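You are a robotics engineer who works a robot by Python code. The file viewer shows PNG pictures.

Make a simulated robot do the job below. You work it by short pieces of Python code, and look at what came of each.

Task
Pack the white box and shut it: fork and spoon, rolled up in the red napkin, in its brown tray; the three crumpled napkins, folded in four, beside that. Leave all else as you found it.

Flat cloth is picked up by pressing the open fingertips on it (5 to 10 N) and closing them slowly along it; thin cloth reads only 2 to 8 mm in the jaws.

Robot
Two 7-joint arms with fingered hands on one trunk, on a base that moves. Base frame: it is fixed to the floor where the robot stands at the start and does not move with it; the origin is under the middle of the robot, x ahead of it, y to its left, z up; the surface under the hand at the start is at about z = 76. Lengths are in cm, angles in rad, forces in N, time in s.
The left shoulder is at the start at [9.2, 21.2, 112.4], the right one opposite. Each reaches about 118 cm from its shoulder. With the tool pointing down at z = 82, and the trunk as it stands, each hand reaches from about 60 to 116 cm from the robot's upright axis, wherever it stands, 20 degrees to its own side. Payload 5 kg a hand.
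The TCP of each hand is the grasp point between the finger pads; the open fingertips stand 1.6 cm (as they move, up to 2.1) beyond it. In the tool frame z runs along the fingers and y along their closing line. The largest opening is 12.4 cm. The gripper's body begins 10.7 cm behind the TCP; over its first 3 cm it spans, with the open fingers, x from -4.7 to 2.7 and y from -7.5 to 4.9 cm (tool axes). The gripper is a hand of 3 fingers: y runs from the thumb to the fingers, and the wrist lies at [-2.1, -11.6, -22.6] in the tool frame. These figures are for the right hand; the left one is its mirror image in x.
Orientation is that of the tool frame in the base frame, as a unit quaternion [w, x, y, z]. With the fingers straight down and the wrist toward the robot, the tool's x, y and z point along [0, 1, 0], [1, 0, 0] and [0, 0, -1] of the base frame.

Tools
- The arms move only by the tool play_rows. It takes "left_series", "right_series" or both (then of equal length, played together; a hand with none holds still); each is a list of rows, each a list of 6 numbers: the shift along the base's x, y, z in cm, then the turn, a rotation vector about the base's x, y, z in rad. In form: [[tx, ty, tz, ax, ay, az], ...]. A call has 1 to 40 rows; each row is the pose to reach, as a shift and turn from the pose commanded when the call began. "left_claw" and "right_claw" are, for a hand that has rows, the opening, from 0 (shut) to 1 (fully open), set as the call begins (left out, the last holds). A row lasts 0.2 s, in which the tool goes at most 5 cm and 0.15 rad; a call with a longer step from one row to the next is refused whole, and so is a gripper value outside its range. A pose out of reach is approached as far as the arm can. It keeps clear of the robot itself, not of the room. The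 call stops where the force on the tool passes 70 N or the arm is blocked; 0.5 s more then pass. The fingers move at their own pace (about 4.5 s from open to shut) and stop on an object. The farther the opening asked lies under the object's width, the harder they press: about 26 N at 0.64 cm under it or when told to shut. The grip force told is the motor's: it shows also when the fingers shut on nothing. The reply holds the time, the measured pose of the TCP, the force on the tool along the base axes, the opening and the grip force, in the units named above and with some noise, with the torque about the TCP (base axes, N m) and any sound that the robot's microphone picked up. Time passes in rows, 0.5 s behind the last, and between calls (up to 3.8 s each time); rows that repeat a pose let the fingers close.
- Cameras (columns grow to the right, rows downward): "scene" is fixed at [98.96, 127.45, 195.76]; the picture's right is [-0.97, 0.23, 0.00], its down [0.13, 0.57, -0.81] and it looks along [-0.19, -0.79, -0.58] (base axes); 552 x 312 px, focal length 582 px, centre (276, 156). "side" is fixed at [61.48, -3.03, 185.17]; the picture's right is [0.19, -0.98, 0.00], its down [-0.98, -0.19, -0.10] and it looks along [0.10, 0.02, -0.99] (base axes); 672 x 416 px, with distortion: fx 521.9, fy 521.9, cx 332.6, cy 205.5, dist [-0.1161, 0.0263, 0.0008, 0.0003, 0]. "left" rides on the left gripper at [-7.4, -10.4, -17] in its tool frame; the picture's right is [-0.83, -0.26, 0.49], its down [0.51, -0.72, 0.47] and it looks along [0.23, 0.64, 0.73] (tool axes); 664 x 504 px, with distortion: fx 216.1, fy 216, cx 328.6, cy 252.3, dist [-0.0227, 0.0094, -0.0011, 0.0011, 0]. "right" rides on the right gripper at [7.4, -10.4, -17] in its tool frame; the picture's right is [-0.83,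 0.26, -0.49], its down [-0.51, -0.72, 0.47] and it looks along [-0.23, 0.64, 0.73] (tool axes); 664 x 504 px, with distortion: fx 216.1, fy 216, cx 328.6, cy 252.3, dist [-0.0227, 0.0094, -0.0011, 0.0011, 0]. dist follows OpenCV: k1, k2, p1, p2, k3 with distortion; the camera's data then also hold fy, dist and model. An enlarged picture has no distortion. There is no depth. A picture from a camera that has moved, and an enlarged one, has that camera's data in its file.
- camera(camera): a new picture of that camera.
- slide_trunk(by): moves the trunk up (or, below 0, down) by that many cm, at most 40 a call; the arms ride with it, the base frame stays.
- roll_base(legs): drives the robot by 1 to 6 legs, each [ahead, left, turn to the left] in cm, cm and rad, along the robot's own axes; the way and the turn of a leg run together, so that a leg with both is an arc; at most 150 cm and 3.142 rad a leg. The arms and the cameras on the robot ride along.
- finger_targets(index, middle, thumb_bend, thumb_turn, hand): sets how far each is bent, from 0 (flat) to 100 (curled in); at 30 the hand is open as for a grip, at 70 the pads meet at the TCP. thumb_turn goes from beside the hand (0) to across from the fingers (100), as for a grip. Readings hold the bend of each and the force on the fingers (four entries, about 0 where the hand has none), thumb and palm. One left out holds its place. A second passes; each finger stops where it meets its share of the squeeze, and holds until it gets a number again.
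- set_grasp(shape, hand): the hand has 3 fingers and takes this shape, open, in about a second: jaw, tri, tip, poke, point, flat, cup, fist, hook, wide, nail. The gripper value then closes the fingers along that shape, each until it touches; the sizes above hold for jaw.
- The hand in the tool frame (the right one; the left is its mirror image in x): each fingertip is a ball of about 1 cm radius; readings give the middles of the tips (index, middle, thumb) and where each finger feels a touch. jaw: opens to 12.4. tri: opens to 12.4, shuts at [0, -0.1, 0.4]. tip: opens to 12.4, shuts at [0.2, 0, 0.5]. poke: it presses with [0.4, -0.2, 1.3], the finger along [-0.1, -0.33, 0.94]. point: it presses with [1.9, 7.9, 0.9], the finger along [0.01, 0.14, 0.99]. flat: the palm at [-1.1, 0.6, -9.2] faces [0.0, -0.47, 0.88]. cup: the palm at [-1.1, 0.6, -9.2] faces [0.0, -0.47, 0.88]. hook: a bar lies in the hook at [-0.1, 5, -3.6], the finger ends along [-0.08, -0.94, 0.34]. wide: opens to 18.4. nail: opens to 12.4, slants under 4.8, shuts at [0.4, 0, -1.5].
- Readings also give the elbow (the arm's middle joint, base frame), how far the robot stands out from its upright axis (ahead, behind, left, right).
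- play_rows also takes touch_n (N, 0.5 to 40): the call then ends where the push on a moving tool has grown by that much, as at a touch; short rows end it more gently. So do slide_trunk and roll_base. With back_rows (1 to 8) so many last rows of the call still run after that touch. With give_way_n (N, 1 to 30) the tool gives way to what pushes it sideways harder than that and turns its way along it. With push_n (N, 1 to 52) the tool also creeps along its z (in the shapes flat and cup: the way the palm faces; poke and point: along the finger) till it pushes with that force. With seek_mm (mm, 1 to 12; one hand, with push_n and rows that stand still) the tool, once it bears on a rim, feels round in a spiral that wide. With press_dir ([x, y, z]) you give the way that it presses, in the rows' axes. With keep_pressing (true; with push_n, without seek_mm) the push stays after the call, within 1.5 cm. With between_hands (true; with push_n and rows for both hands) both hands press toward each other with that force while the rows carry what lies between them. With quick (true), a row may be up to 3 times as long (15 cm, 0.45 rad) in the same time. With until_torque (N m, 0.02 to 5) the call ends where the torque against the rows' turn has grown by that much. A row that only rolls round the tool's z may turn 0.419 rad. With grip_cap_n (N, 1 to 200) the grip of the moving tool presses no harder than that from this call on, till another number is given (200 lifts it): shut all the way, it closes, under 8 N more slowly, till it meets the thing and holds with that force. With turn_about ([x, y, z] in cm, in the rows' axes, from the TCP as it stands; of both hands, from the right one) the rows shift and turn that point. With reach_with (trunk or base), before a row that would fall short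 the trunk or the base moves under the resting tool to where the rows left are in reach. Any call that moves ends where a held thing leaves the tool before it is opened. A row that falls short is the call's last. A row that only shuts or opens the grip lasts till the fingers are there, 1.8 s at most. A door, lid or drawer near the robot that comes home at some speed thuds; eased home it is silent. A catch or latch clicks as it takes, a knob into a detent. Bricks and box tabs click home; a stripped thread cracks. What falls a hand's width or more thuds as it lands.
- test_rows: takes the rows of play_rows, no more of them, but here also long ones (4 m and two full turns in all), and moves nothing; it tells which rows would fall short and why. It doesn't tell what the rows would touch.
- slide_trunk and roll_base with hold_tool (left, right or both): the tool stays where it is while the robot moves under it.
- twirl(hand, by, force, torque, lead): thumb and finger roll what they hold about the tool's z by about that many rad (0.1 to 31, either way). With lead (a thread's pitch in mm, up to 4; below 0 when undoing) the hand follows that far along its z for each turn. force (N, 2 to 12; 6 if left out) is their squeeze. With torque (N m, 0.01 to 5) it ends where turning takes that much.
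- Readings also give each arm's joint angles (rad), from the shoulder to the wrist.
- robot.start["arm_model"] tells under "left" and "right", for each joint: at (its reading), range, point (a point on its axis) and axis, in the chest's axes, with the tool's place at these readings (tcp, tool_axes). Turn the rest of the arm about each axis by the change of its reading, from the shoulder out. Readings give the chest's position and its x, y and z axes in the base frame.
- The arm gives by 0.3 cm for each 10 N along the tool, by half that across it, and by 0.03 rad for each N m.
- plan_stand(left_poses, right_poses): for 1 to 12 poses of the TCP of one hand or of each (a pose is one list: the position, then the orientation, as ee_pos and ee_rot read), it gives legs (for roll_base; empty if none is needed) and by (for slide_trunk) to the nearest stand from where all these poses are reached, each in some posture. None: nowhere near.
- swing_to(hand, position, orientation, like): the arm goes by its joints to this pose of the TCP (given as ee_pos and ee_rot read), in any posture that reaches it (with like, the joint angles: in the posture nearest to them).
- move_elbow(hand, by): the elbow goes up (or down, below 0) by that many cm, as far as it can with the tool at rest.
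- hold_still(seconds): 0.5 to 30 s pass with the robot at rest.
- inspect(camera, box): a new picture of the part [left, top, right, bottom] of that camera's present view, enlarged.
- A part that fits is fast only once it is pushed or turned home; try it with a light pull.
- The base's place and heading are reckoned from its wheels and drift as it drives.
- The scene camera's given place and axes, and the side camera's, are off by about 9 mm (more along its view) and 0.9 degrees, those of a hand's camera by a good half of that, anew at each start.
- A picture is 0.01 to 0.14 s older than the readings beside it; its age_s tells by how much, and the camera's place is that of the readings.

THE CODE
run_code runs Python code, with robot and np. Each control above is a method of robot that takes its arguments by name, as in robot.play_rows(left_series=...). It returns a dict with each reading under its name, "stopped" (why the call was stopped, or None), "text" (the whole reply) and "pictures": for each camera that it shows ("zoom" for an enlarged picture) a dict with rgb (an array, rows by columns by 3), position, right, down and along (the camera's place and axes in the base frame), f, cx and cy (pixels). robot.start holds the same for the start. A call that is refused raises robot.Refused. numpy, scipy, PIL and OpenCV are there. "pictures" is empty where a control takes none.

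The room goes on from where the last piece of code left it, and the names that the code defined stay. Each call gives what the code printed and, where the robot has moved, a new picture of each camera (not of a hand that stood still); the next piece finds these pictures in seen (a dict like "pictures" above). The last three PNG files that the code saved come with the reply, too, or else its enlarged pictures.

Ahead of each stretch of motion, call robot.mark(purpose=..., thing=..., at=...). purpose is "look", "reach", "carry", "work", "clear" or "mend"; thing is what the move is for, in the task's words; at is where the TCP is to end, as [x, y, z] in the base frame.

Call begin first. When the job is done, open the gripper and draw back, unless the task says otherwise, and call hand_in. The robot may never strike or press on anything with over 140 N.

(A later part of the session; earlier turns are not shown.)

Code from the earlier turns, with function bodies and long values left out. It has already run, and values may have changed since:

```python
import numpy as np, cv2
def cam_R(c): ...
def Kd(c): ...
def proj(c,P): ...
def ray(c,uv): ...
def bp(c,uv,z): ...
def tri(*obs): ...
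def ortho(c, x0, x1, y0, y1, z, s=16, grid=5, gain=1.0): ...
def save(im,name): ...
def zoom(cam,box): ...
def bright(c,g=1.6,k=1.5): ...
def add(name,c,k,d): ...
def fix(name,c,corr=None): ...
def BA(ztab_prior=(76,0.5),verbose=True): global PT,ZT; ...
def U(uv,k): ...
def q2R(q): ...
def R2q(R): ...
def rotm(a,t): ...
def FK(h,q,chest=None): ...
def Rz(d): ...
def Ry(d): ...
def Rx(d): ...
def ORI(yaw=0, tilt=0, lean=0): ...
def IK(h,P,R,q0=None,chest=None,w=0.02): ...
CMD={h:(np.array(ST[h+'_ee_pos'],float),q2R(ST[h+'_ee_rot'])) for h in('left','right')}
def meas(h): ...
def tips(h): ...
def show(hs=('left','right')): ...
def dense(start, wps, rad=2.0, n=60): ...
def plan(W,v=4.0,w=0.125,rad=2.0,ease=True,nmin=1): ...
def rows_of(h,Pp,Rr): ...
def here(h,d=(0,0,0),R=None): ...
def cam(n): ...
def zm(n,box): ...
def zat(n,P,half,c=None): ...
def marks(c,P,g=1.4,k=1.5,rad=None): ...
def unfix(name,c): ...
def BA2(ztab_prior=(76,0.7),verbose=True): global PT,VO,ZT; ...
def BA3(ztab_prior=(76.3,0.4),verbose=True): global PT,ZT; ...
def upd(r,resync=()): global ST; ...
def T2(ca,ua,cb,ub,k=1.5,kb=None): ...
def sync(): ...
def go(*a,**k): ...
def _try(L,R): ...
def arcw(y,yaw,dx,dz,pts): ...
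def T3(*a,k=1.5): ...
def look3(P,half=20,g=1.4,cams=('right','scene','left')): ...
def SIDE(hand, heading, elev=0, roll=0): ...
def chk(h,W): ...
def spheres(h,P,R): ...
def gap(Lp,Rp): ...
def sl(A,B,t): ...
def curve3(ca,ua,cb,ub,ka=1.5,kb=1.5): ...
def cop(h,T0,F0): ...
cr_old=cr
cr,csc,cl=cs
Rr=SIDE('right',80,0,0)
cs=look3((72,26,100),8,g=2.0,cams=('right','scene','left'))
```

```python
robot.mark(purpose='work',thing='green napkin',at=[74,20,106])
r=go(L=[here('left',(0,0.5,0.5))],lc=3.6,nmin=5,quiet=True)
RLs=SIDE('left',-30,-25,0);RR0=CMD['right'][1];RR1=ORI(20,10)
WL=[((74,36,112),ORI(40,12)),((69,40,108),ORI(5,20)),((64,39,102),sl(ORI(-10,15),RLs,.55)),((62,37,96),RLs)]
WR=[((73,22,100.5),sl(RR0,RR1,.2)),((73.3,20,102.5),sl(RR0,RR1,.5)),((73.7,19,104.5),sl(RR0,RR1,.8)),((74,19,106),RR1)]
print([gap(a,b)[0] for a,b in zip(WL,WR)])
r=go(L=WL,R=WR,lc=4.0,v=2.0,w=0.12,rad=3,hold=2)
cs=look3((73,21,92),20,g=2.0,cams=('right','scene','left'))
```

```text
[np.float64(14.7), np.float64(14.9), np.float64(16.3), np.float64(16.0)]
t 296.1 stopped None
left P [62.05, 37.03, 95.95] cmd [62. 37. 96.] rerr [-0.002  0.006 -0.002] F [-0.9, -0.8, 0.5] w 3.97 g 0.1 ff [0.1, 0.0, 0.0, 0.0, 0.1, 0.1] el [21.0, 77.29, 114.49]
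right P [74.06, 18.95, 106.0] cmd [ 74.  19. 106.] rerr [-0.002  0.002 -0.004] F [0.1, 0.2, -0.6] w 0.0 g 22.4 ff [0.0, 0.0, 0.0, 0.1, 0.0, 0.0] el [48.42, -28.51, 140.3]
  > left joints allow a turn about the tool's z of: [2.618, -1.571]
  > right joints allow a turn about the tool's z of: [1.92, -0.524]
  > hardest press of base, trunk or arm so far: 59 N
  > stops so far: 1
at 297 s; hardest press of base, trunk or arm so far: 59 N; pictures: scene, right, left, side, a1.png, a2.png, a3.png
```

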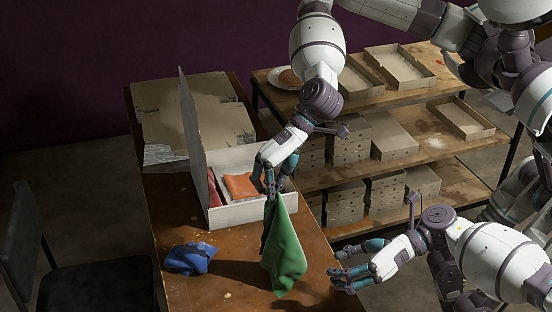

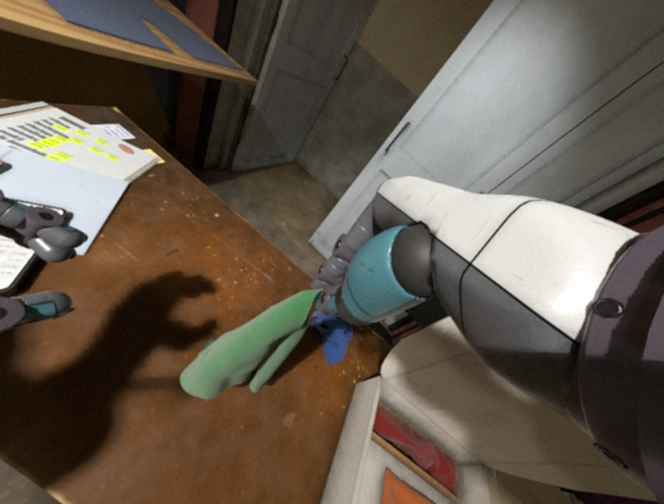

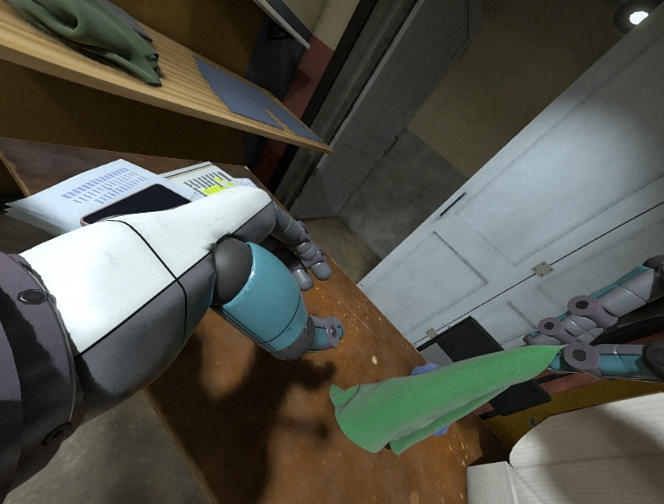

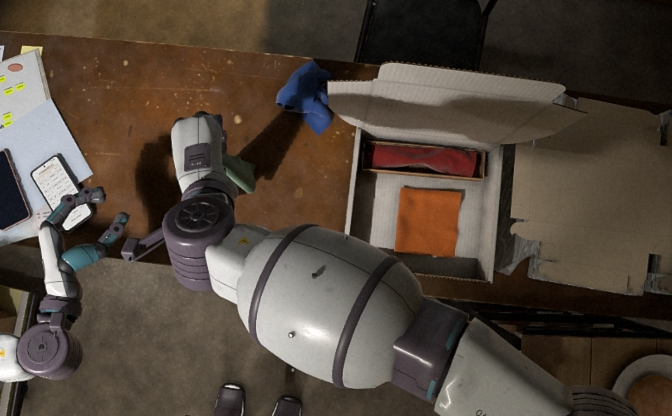

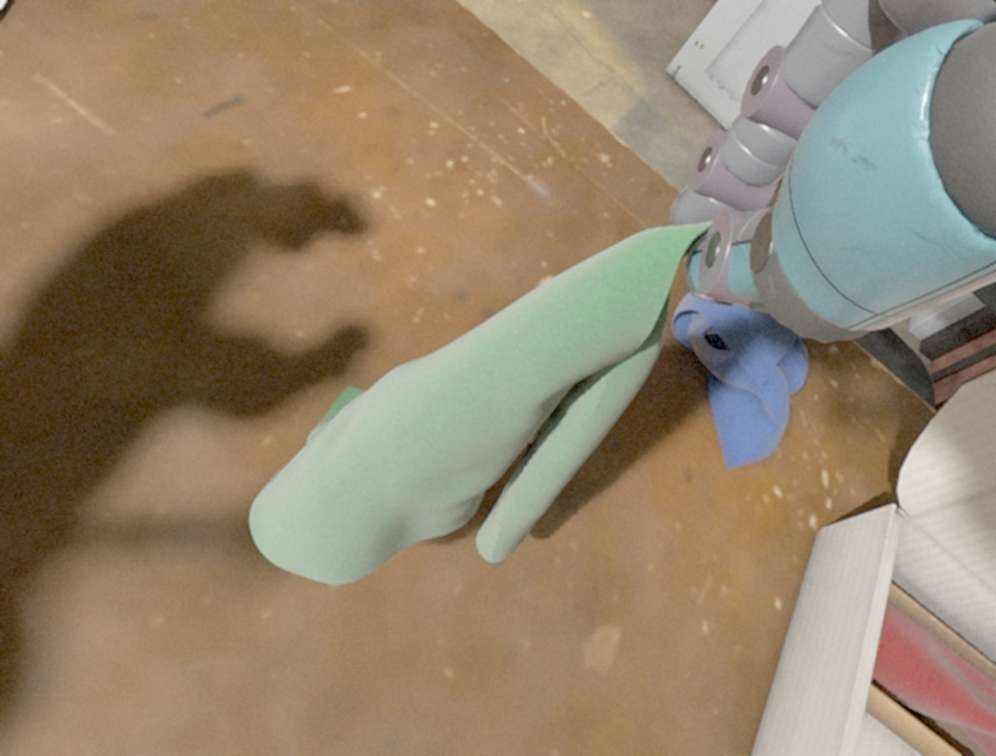

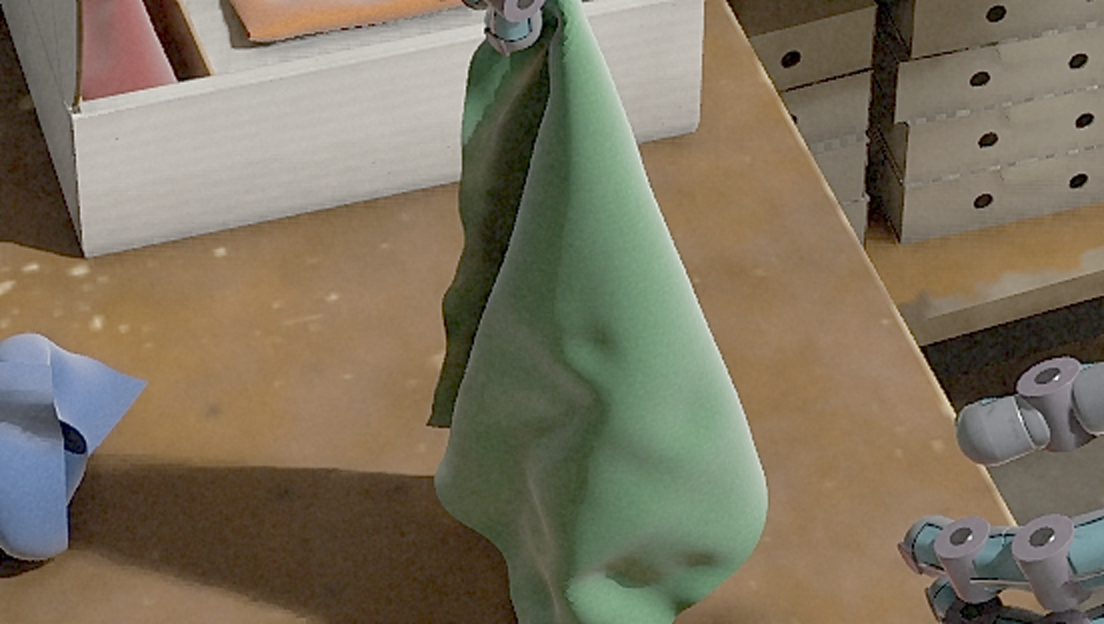

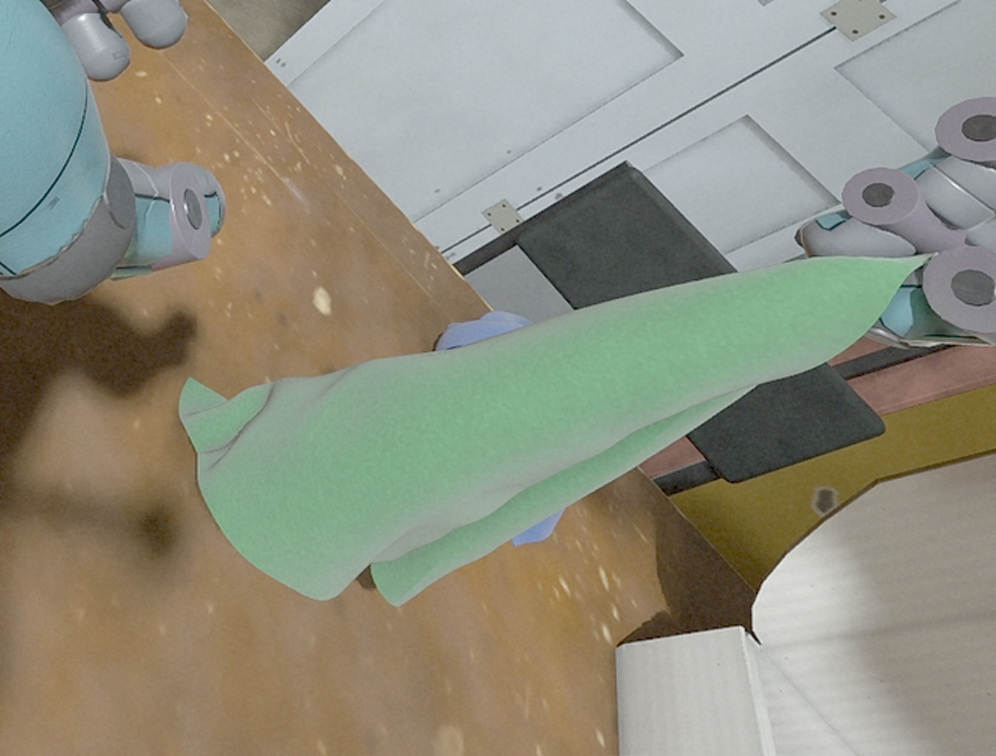

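```python
WR=[((75.3,19.5,109.5),ORI(-42,10)),((76.5,20,111),ORI(-105,10))]
robot.mark(purpose='work',thing='green napkin',at=[76.5,20,111])
r=go(R=WR,v=1.6,w=0.12,rad=1,hold=2)
cs=look3((74,22,93),15,g=2,cams=('right','scene','left'))
```

```text
t 301.2 stopped None
right P [76.47, 20.03, 111.05] cmd [ 76.5  20.  111. ] rerr [-0.003 -0.002  0.004] F [0.3, 0.3, -0.5] w 0.0 g 22.2 ff [0.0, 0.1, 0.1, 0.0, 0.0, 0.0] el [49.99, 3.3, 142.39]
  > right joints allow a turn about the tool's z of: [0.349, -4.712]
  > hardest press of base, trunk or arm so far: 59 N
  > stops so far: 1
at 303 s; hardest press of base, trunk or arm so far: 59 N; pictures: scene, right, side, a1.png, a2.png, a3.png
```

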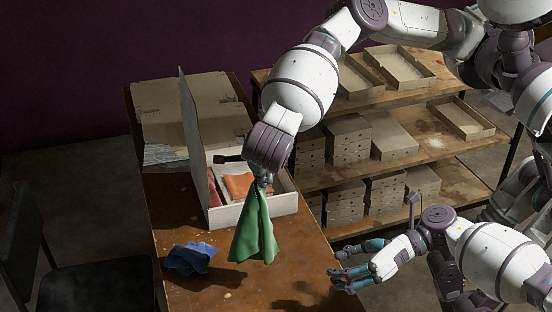

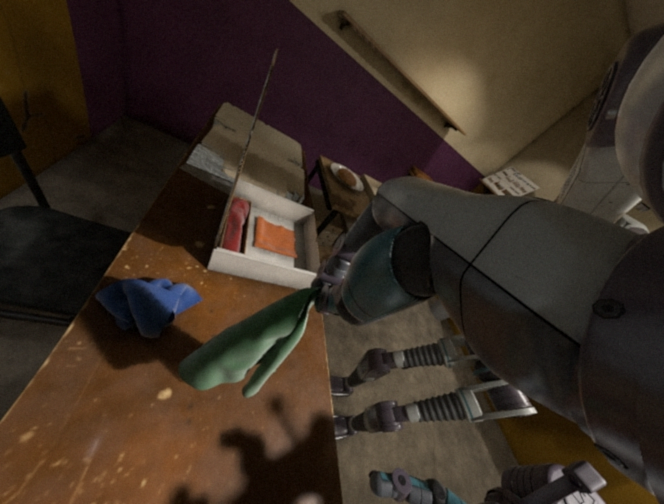

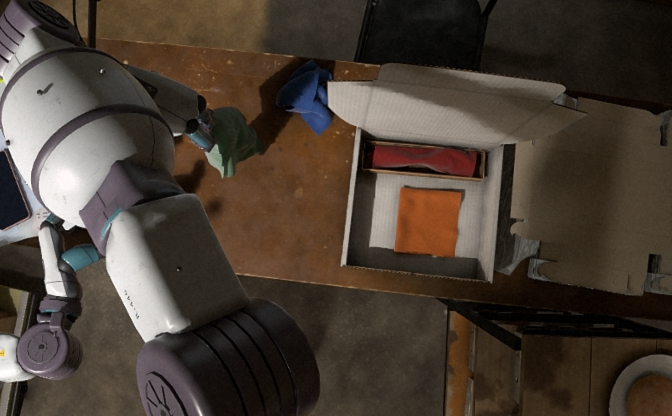

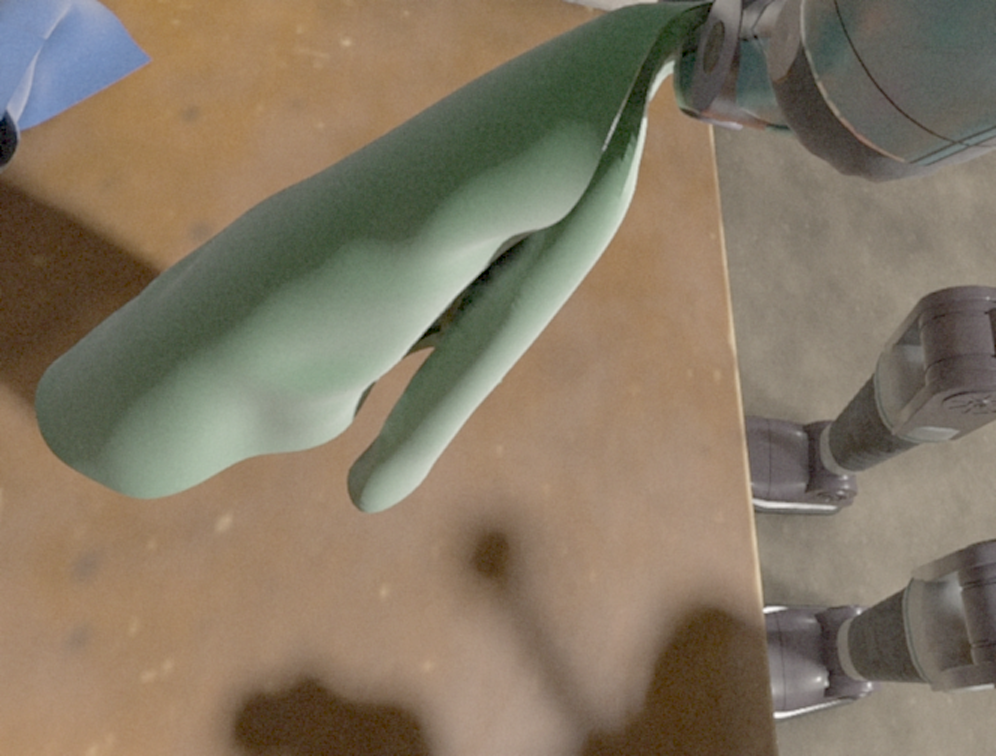

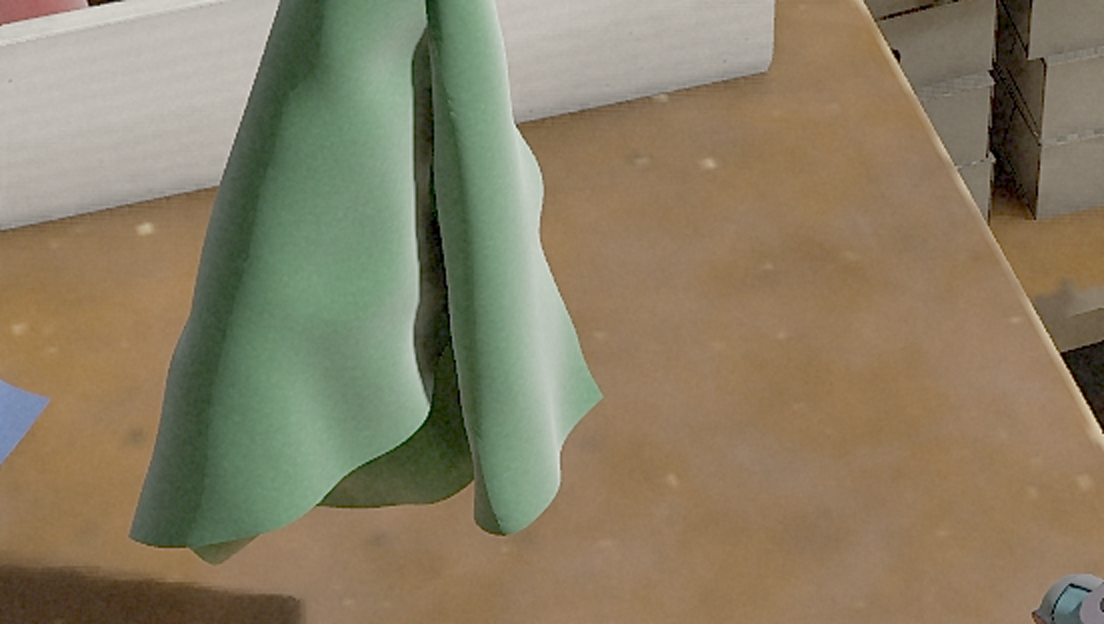

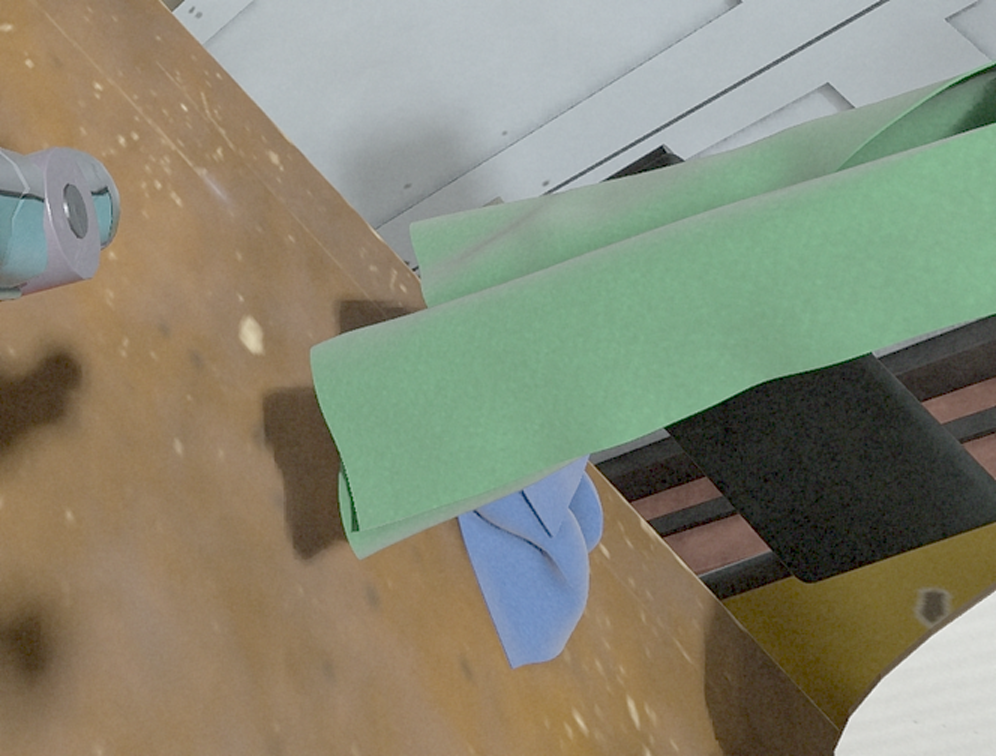

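```python
cr,csc,cl=cs
print('G4',tri((cl,U((358,531),1.5)),(csc,U((603,397),2))))
print('ridge bottom',tri((cr,U((368,512),1.5)),(csc,U((503,535),2))),tri((cl,U((312,350),1.5)),(csc,U((503,535),2))))
print('bottom edge');curve3(csc,[(250,540),(300,515),(330,490),(380,455),(420,428),(430,408)],cr,[(60,460),(140,497),(190,485),(240,460),(300,450),(340,432),(365,390),(410,352),(440,340)],ka=2)
print('side edge');curve3(cl,[(985,68),(940,90),(900,115),(865,145),(840,168)],cr,[(680,20),(645,65),(615,130),(595,180),(570,215),(530,233),(500,250),(450,305)])
c1=zat('right',(77,23,94),6);save(bright(c1,2.2,1.5),'b1.png')
c2=zat('scene',(76,22,102),12);save(bright(c2,2.2,2),'b2.png')
c3=zat('side',(77,20,95),10);save(bright(c3,2.2,1.5),'b3.png')
```

```text
G4 (array([71.99, 20.19, 86.9 ]), [array([14.1,  4.2]), array([ 4.3, 10.5])])
ridge bottom (array([76.08, 24.87, 87.91]), [array([-2.3,  0.2]), array([ 1.8, -0.8])]) (array([75.88, 24.33, 86.73]), [array([7.6, 1.7]), array([3.1, 6.7])])
bottom edge
(250, 540) [83.18 24.83 89.21] [120. 488.] 0.1
(300, 515) [81.79 24.86 89.89] [179. 488.] 0.1
(330, 490) [80.89 24.44 90.21] [221. 470.] 0.1
(380, 455) [79.42 24.03 90.82] [284. 453.] 0.1
(420, 428) [78.19 23.54 91.1 ] [335. 434.] 0.2
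(430, 408) [77.76 22.79 91.05] [354. 408.] 0.1
side edge
(985, 68) [ 77.9   22.07 107.85] [601. 164.] 0.1
(940, 90) [ 77.68  22.16 106.79] [588. 190.] 0.2
(900, 115) [ 77.49  22.14 105.7 ] [574. 210.] 0.1
(865, 145) [ 77.35  21.93 104.57] [559. 220.] 0.0
(840, 168) [ 77.26  21.73 103.71] [547. 225.] 0.0
at 304 s; hardest press of base, trunk or arm so far: 59 N; pictures: b1.png, b2.png, b3.png
```

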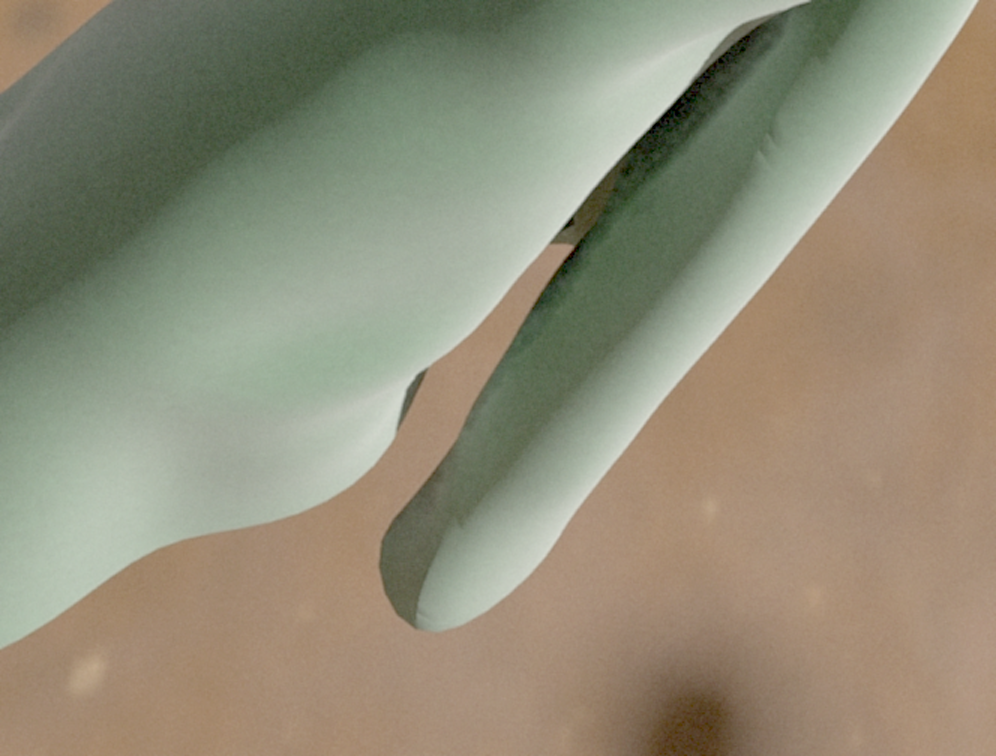

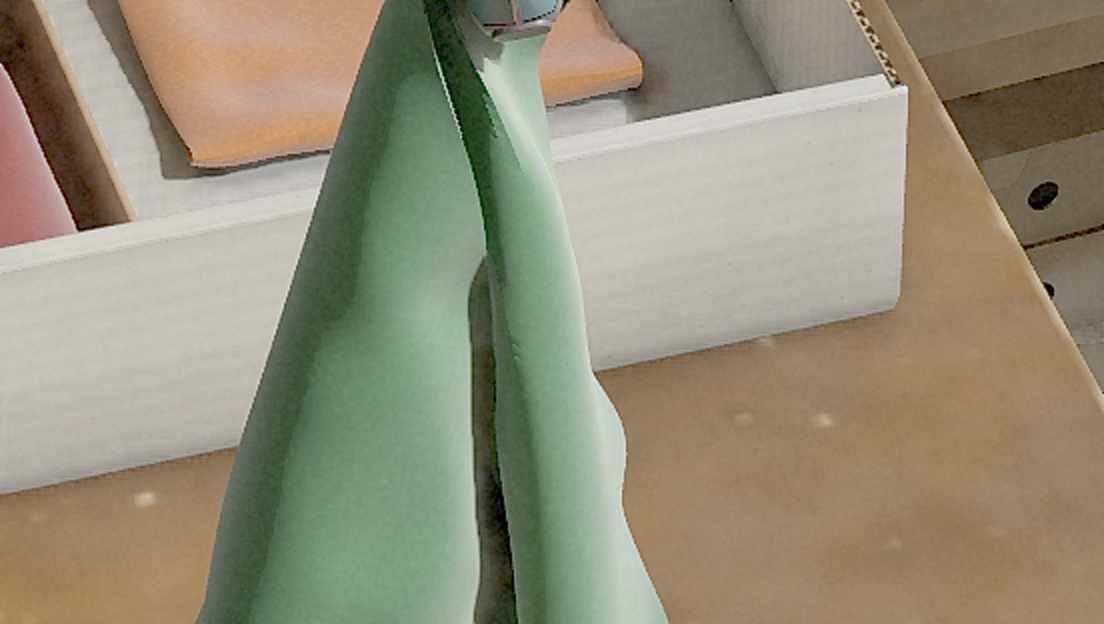

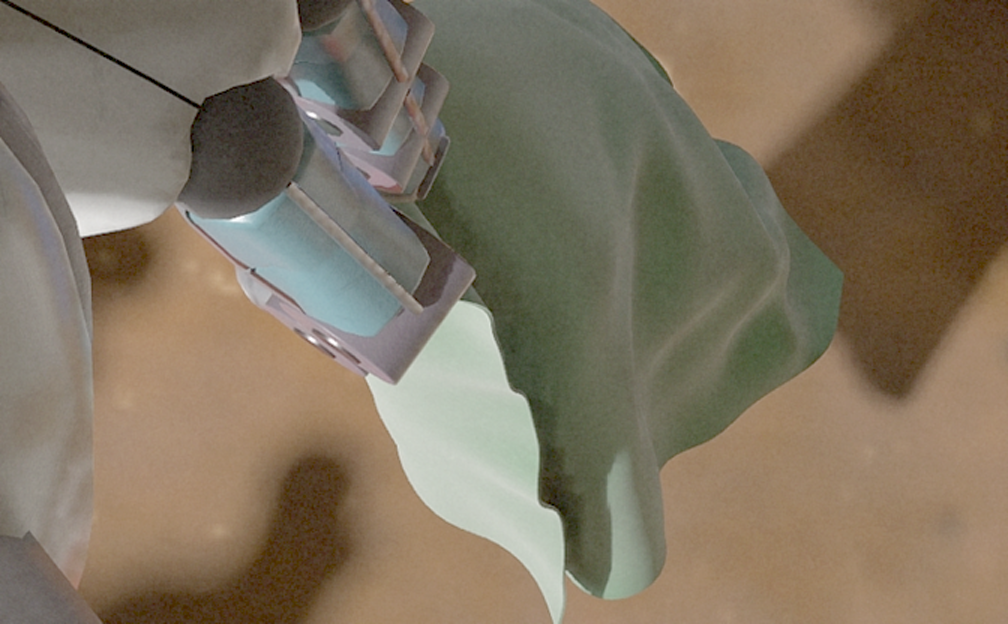

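```python
for yw,ln in [(30,-75),(40,-80),(50,-85)]:
    R1=ORI(yw,0,ln);P1=np.array([78,20,112.])
    WR=[((77,20,111.3),ORI(-55,8,-12)),((77.5,20,111.6),ORI(-5,4,-35)),(P1,R1)]
    chk('right',WR)
    print('gap now',gap(CMD['left'],(P1,R1)),[ (hd,el,gap(((74,24,92.5),SIDE('left',hd,el)),(P1,R1))) for hd,el in [(-30,-25),(-30,-10),(-15,-15)]])
    go(R=WR,v=1.6,w=0.13,rad=1,test=True)
```

```text
right [ 77.   20.  111.3] [ 2.54 -0.1  -2.2   1.31  1.72 -1.72  2.07] 0.0 [[49.0, -2.0, 148.0], [71.0, 33.0, 132.0]]
right [ 77.5  20.  111.6] [ 2.58 -0.06 -2.19  1.5   1.42 -1.5   1.34] 0.0 [[48.0, -4.0, 149.0], [66.0, 32.0, 130.0]]
right [ 78.  20. 112.] [ 2.6  -0.17 -2.33  1.7   0.95 -1.52  0.96] 0.0 [[47.0, 1.0, 150.0], [57.0, 33.0, 120.0]]
gap now (np.float64(5.3), 0, 5) [(-30, -25, (np.float64(4.9), 0, 0)), (-30, -10, (np.float64(6.0), 0, 0)), (-15, -15, (np.float64(9.0), 0, 0))]
22 rows: every row is in reach
right fingertips at the last pose, as now bent (base frame): [[78.8, 20.1, 110.9], [78.7, 19.5, 113.4], [77.6, 19.3, 112.0]]
right [ 77.   20.  111.3] [ 2.54 -0.1  -2.2   1.31  1.72 -1.72  2.07] 0.0 [[49.0, -2.0, 148.0], [71.0, 33.0, 132.0]]
right [ 77.5  20.  111.6] [ 2.58 -0.06 -2.19  1.5   1.42 -1.5   1.34] 0.0 [[48.0, -4.0, 149.0], [66.0, 32.0, 130.0]]
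right [ 78.  20. 112.] [ 2.6  -0.13 -2.35  1.81  0.75 -1.51  0.95] 0.0 [[47.0, -1.0, 150.0], [55.0, 29.0, 118.0]]
gap now (np.float64(3.3), 0, 5) [(-30, -25, (np.float64(0.9), 0, 0)), (-30, -10, (np.float64(2.1), 0, 0)), (-15, -15, (np.float64(5.0), 0, 0))]
23 rows: every row is in reach
right fingertips at the last pose, as now bent (base frame): [[78.8, 20.2, 111.0], [78.7, 19.7, 113.5], [77.7, 19.3, 112.0]]
right [ 77.   20.  111.3] [ 2.54 -0.1  -2.2   1.31  1.72 -1.72  2.07] 0.0 [[49.0, -2.0, 148.0], [71.0, 33.0, 132.0]]
right [ 77.5  20.  111.6] [ 2.58 -0.06 -2.19  1.5   1.42 -1.5   1.34] 0.0 [[48.0, -4.0, 149.0], [66.0, 32.0, 130.0]]
right [ 78.  20. 112.] [ 2.57 -0.06 -2.36  1.91  0.5  -1.51  0.92] 0.0 [[49.0, -4.0, 149.0], [53.0, 25.0, 116.0]]
gap now (np.float64(3.3), 0, 5) [(-30, -25, (np.float64(-3.0), 0, 0)), (-30, -10, (np.float64(-1.0), 0, 0)), (-15, -15, (np.float64(0.8), 0, 0))]
25 rows: every row is in reach
right fingertips at the last pose, as now bent (base frame): [[78.8, 20.3, 111.0], [78.6, 19.9, 113.5], [77.9, 19.3, 112.0]]
at 304 s; hardest press of base, trunk or arm so far: 59 N; pictures: scene, side
```

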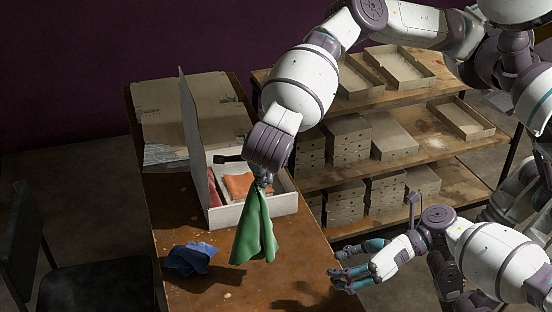

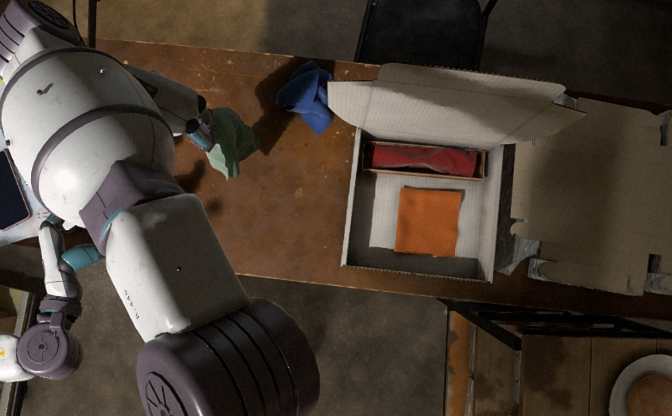

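```python
R1=ORI(30,-5,-82);P1=np.array([80,19,113.5])
WR=[((77.5,19.7,112),ORI(-55,6,-14)),((79,19.3,113),ORI(-8,0,-42)),(P1,R1)]
print([gap(CMD['left'],w) for w in WR]);chk('right',WR)
robot.mark(purpose='work',thing='green napkin',at=P1.tolist())
r=go(R=WR,v=1.6,w=0.13,rad=1,hold=2)
cs=look3((78,21,95),17,g=2,cams=('right','scene','left'))
```

```text
[(np.float64(24.2), 7, 4), (np.float64(20.8), 3, 0), (np.float64(6.8), 0, 5)]
right [ 77.5  19.7 112. ] [ 2.53 -0.1  -2.2   1.27  1.75 -1.73  2.  ] 0.0 [[49.0, -2.0, 147.0], [72.0, 33.0, 133.0]]
right [ 79.   19.3 113. ] [ 2.56 -0.12 -2.22  1.34  1.5  -1.58  1.18] 0.0 [[48.0, -1.0, 148.0], [69.0, 34.0, 131.0]]
right [ 80.   19.  113.5] [ 2.59 -0.18 -2.35  1.66  0.93 -1.54  0.8 ] 0.0 [[47.0, 1.0, 149.0], [59.0, 33.0, 120.0]]
t 309.2 stopped None
right P [80.01, 19.03, 113.47] cmd [ 80.   19.  113.5] rerr [0.002 0.    0.002] F [0.6, 0.1, -0.3] w 0.0 g 22.3 ff [0.0, 0.1, 0.0, 0.0, 0.1, 0.0] el [52.09, -5.69, 140.99]
  > right joints allow a turn about the tool's z of: [1.047, -2.269]
  > hardest press of base, trunk or arm so far: 59 N
  > stops so far: 1
at 311 s; hardest press of base, trunk or arm so far: 59 N; pictures: scene, right, side, a1.png, a2.png, a3.png
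```

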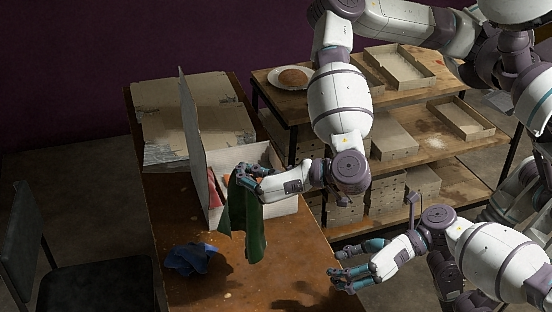

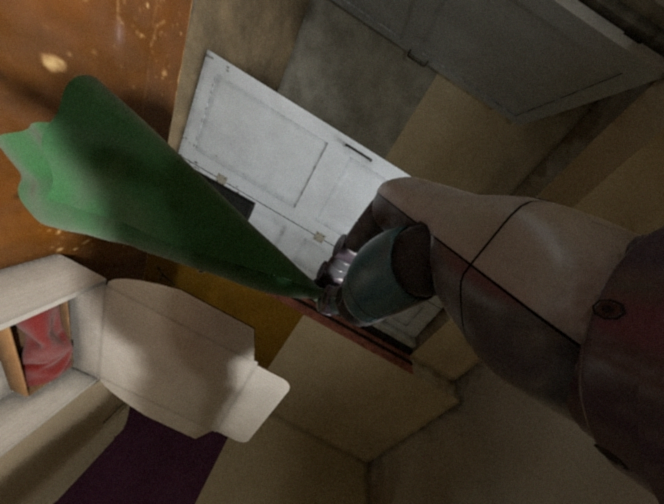

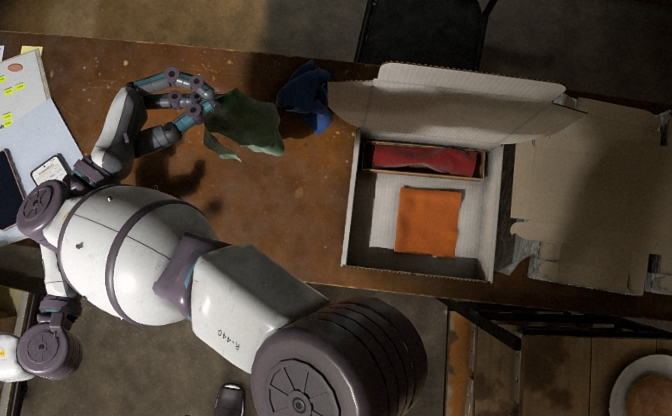

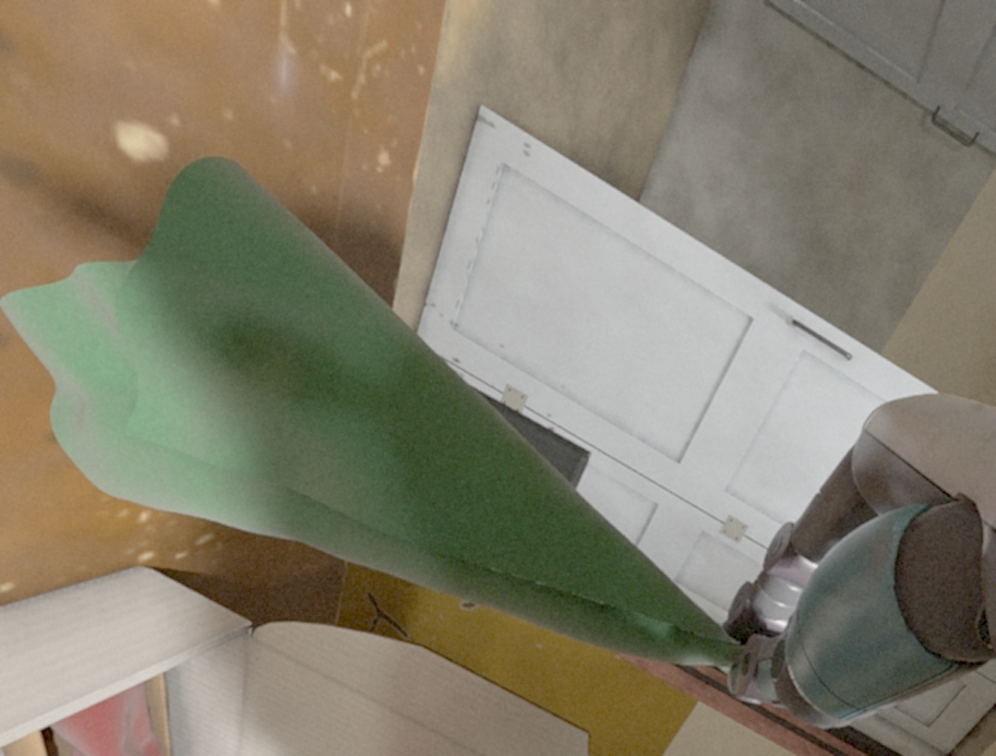

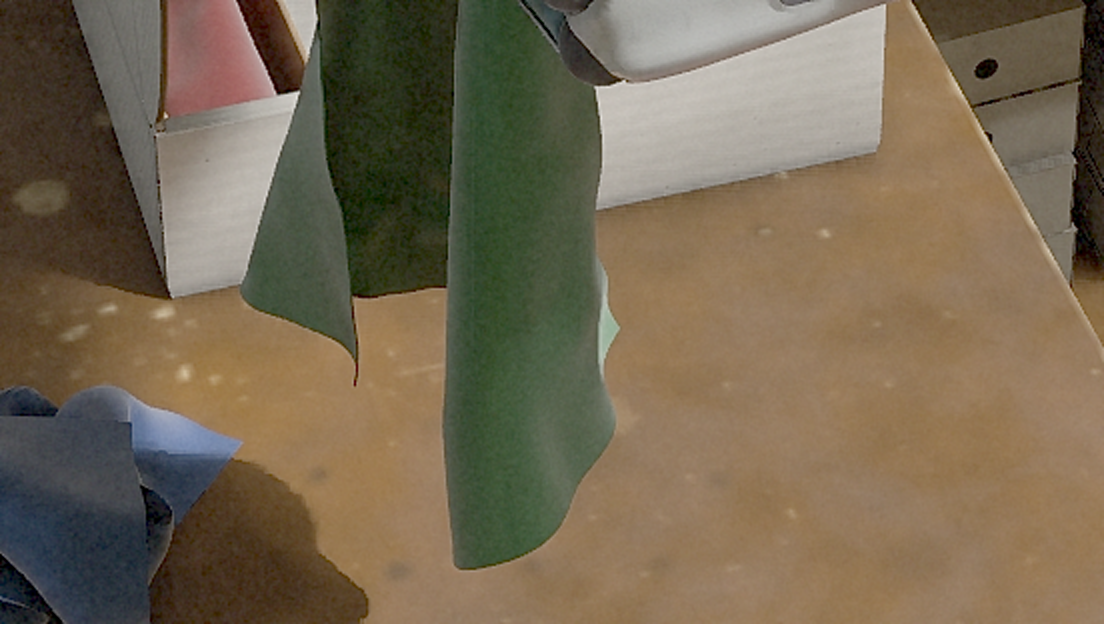

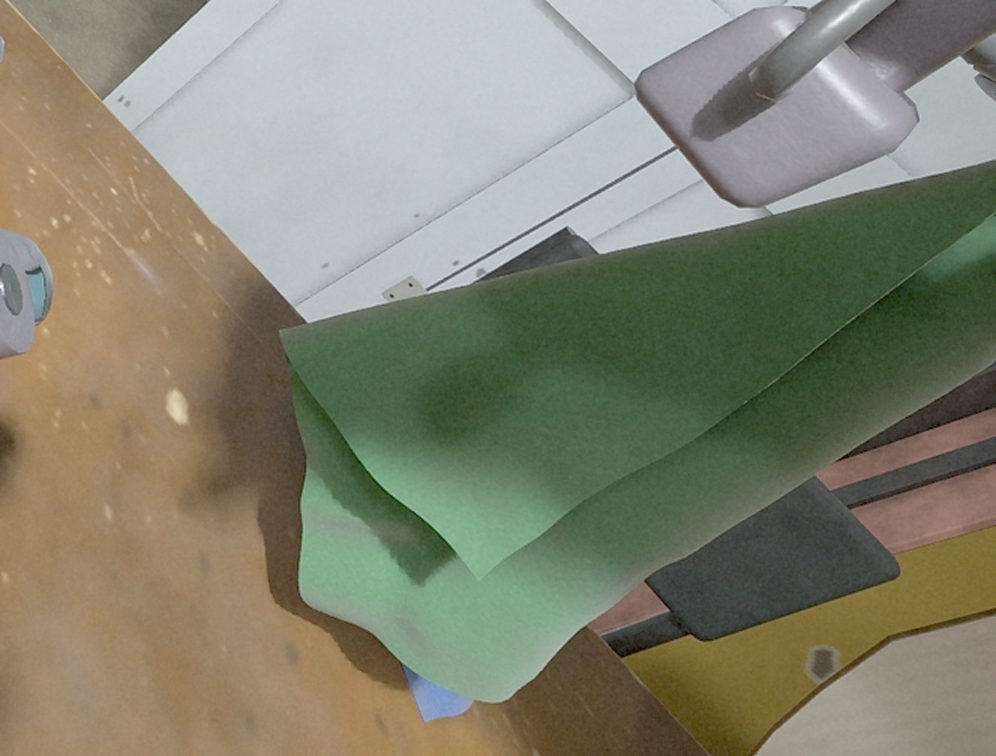

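```python
cr,csc,cl=cs
csd=zat('side',(77,19,92),10);save(bright(csd,2,1.5),'b1.png')
print('G1',tri((cl,U((480,580),1.5)),(csc,U((620,328),2))))
print('fold',tri((cl,U((280,331),1.5)),(csc,U((460,568),2))))
print('G4', tri((csc,U((356,385),2)),(csd,U((600,50),1.5))))
print('bottom');curve3(cl,[(455,550),(420,515),(385,490),(350,435),(310,385),(283,345)],csc,[(620,328),(603,370),(616,425),(590,470),(565,520),(520,560),(460,568)],kb=2)
```

```text
G1 (array([75.25, 17.12, 90.7 ]), [array([-4.3, -1.5]), array([-0.6, -3. ])])
fold (array([81.61, 24.51, 87.51]), [array([11.4,  2.2]), array([ 4.4, 10.7])])
G4 (array([83.56, 18.62, 90.97]), [array([7.4, 1.1]), array([  6.7, -13.3])])
bottom
(455, 550) [75.56 17.91 90.64] [615. 341.] 0.2
(420, 515) [76.1  19.03 90.09] [606. 381.] 0.0
(385, 490) [76.08 20.2  89.64] [614. 416.] 0.0
(350, 435) [77.13 21.86 89.29] [592. 466.] 0.0
(310, 385) [78.89 23.42 88.16] [547. 536.] 0.0
(283, 345) [79.86 24.67 88.06] [520. 560.] 6.6
at 312 s; hardest press of base, trunk or arm so far: 59 N; pictures: b1.png
```

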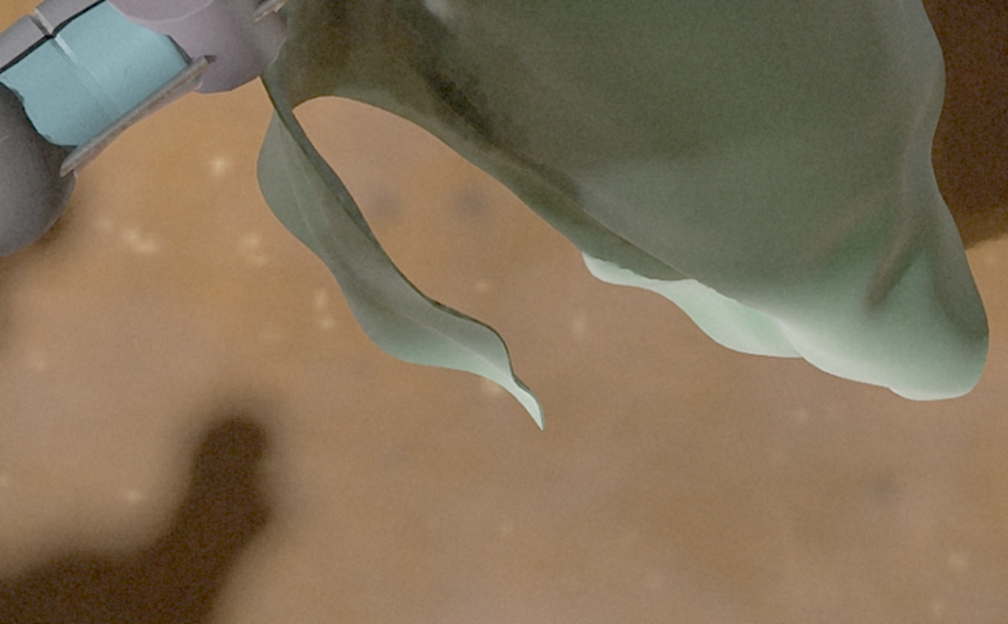

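```python
G=np.array([75.25,17.12,90.7])-CMD['right'][0]
for psi,ln,P in [(5,-80,(78,20,113.5)),(0,-78,(78,20,113.5)),(-10,-75,(77,20,113.5)),(0,-78,(80,22,113.5)),(-15,-72,(77,18,113.5))]:
    R1=ORI(psi,-5,ln);q,e,el=IK('right',np.array(P,float),R1)
    g=np.array(P)+Rz(psi-30)@G;hd=51+psi-30
    print(psi,ln,P,q.round(2),round(e,2),'G',g.round(1),'flap heading',hd,'gap now',gap(CMD['left'],(P,R1)))
    for h in (-10,0,8):
        Pl=g+np.array([1.5*np.cos(np.radians(hd)),1.5*np.sin(np.radians(hd)),1.5]);Rl=SIDE('left',h,-25);q,e,el=IK('left',Pl,Rl)
        print('    left',h,q.round(2),round(e,2),el.round(0),gap((Pl,Rl),(P,R1)))
```

```text
5 -80 (78, 20, 113.5) [ 2.32 -0.18 -2.09  1.32  0.93 -1.99  0.64] 0.0 G [72.9 20.3 90.7] flap heading 26 gap now (np.float64(9.6), 3, 0)
    left -10 [ 1.37  0.58 -1.43  2.02 -0.23 -1.9   2.97] 0.0 [ 40.  56. 101.] (np.float64(14.4), 2, 0)
    left 0 [ 1.18  0.44 -1.19  1.94 -0.43 -2.01  2.81] 0.0 [38. 50. 93.] (np.float64(14.8), 2, 4)
    left 8 [ 1.    0.28 -0.96  1.86 -0.7  -2.01  2.63] 0.0 [33. 43. 87.] (np.float64(15.1), 2, 4)
0 -78 (78, 20, 113.5) [ 2.32 -0.21 -2.1   1.24  1.01 -2.    0.66] 0.0 G [72.9 20.7 90.7] flap heading 21 gap now (np.float64(10.4), 3, 0)
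    left -10 [ 1.37  0.59 -1.43  2.02 -0.23 -1.89  2.97] 0.0 [ 40.  56. 101.] (np.float64(14.8), 2, 4)
    left 0 [ 1.19  0.45 -1.2   1.94 -0.41 -2.01  2.82] 0.0 [38. 51. 94.] (np.float64(15.1), 2, 4)
    left 8 [ 1.01  0.28 -0.96  1.87 -0.69 -2.01  2.63] 0.0 [33. 44. 87.] (np.float64(15.0), 0, 7)
-10 -75 (77, 20, 113.5) [ 2.36 -0.29 -2.21  1.11  1.25 -2.01  0.74] 0.0 G [72.2 21.6 90.7] flap heading 11 gap now (np.float64(11.9), 3, 0)
    left -10 [ 1.36  0.6  -1.43  2.04 -0.23 -1.9   2.97] 0.0 [ 40.  57. 101.] (np.float64(15.4), 0, 7)
    left 0 [ 1.16  0.46 -1.19  1.96 -0.43 -2.01  2.8 ] 0.0 [37. 51. 93.] (np.float64(14.9), 0, 7)
    left 8 [ 0.99  0.29 -0.95  1.89 -0.7  -2.01  2.62] 0.0 [33. 44. 87.] (np.float64(14.5), 0, 7)
0 -78 (80, 22, 113.5) [ 2.27 -0.26 -2.08  1.11  0.96 -1.99  0.59] 0.0 G [74.9 22.7 90.7] flap heading 21 gap now (np.float64(10.9), 3, 0)
    left -10 [ 1.38  0.62 -1.42  1.99 -0.2  -1.84  2.97] 0.0 [ 40.  58. 102.] (np.float64(14.8), 2, 4)
    left 0 [ 1.3   0.51 -1.31  1.92 -0.28 -1.99  2.93] 0.0 [40. 53. 98.] (np.float64(15.1), 2, 4)
    left 8 [ 1.08  0.35 -1.01  1.84 -0.58 -2.01  2.7 ] 0.0 [35. 46. 90.] (np.float64(15.0), 0, 7)
-15 -72 (77, 18, 113.5) [ 2.38 -0.27 -2.23  1.09  1.34 -2.01  0.8 ] 0.0 G [72.3 20.  90.7] flap heading 6 gap now (np.float64(14.1), 3, 0)
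    left -10 [ 1.36  0.57 -1.44  2.02 -0.23 -1.91  2.96] 0.0 [ 41.  56. 101.] (np.float64(15.1), 0, 7)
    left 0 [ 1.15  0.42 -1.17  1.94 -0.47 -2.01  2.77] 0.0 [37. 49. 92.] (np.float64(14.7), 0, 7)
    left 8 [ 0.99  0.25 -0.95  1.86 -0.72 -2.01  2.61] 0.0 [33. 42. 87.] (np.float64(14.2), 0, 7)
at 312 s; hardest press of base, trunk or arm so far: 59 N; pictures: none, as the robot has not moved
```

```python
R1=ORI(-8,-5,-77);P1=np.array([78,21,113.5])
RLs=SIDE('left',-10,-22)
WL=[((63.5,29,95),SIDE('left',-20,-24)),((66,22.5,94),RLs)];WR=[((79,20,113.5),ORI(11,-5,-80)),(P1,R1)]
print([gap(a,b) for a,b in zip(WL,WR)])
robot.mark(purpose='reach',thing='green napkin corner',at=[75,22.5,92.3])
r=go(L=WL,R=WR,v=1.7,w=0.08,rad=2,hold=1)
cs=look3((74,22,92),9,g=2,cams=('side','scene','left'))
```

```text
[(np.float64(8.9), 3, 0), (np.float64(16.4), 3, 0)]
t 314.3 stopped None
left P [65.97, 22.49, 94.06] cmd [66.  22.5 94. ] rerr [0.    0.003 0.003] F [-1.4, -0.4, 0.3] w 3.97 g 0.0 ff [0.1, 0.0, 0.0, 0.0, 0.0, 0.0] el [25.4, 53.21, 86.69]
right P [78.04, 21.05, 113.55] cmd [ 78.   21.  113.5] rerr [-0.005 -0.003 -0.003] F [0.7, 0.0, -0.2] w 0.0 g 22.3 ff [0.0, 0.0, 0.0, 0.0, 0.0, 0.0] el [50.13, 7.8, 137.4]
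  > left joints allow a turn about the tool's z of: [4.712, -1.745]
  > right joints allow a turn about the tool's z of: [0.175, -1.396]
  > hardest press of base, trunk or arm so far: 59 N
  > stops so far: 1
at 316 s; hardest press of base, trunk or arm so far: 59 N; pictures: scene, right, left, side, a1.png, a2.png, a3.png
```

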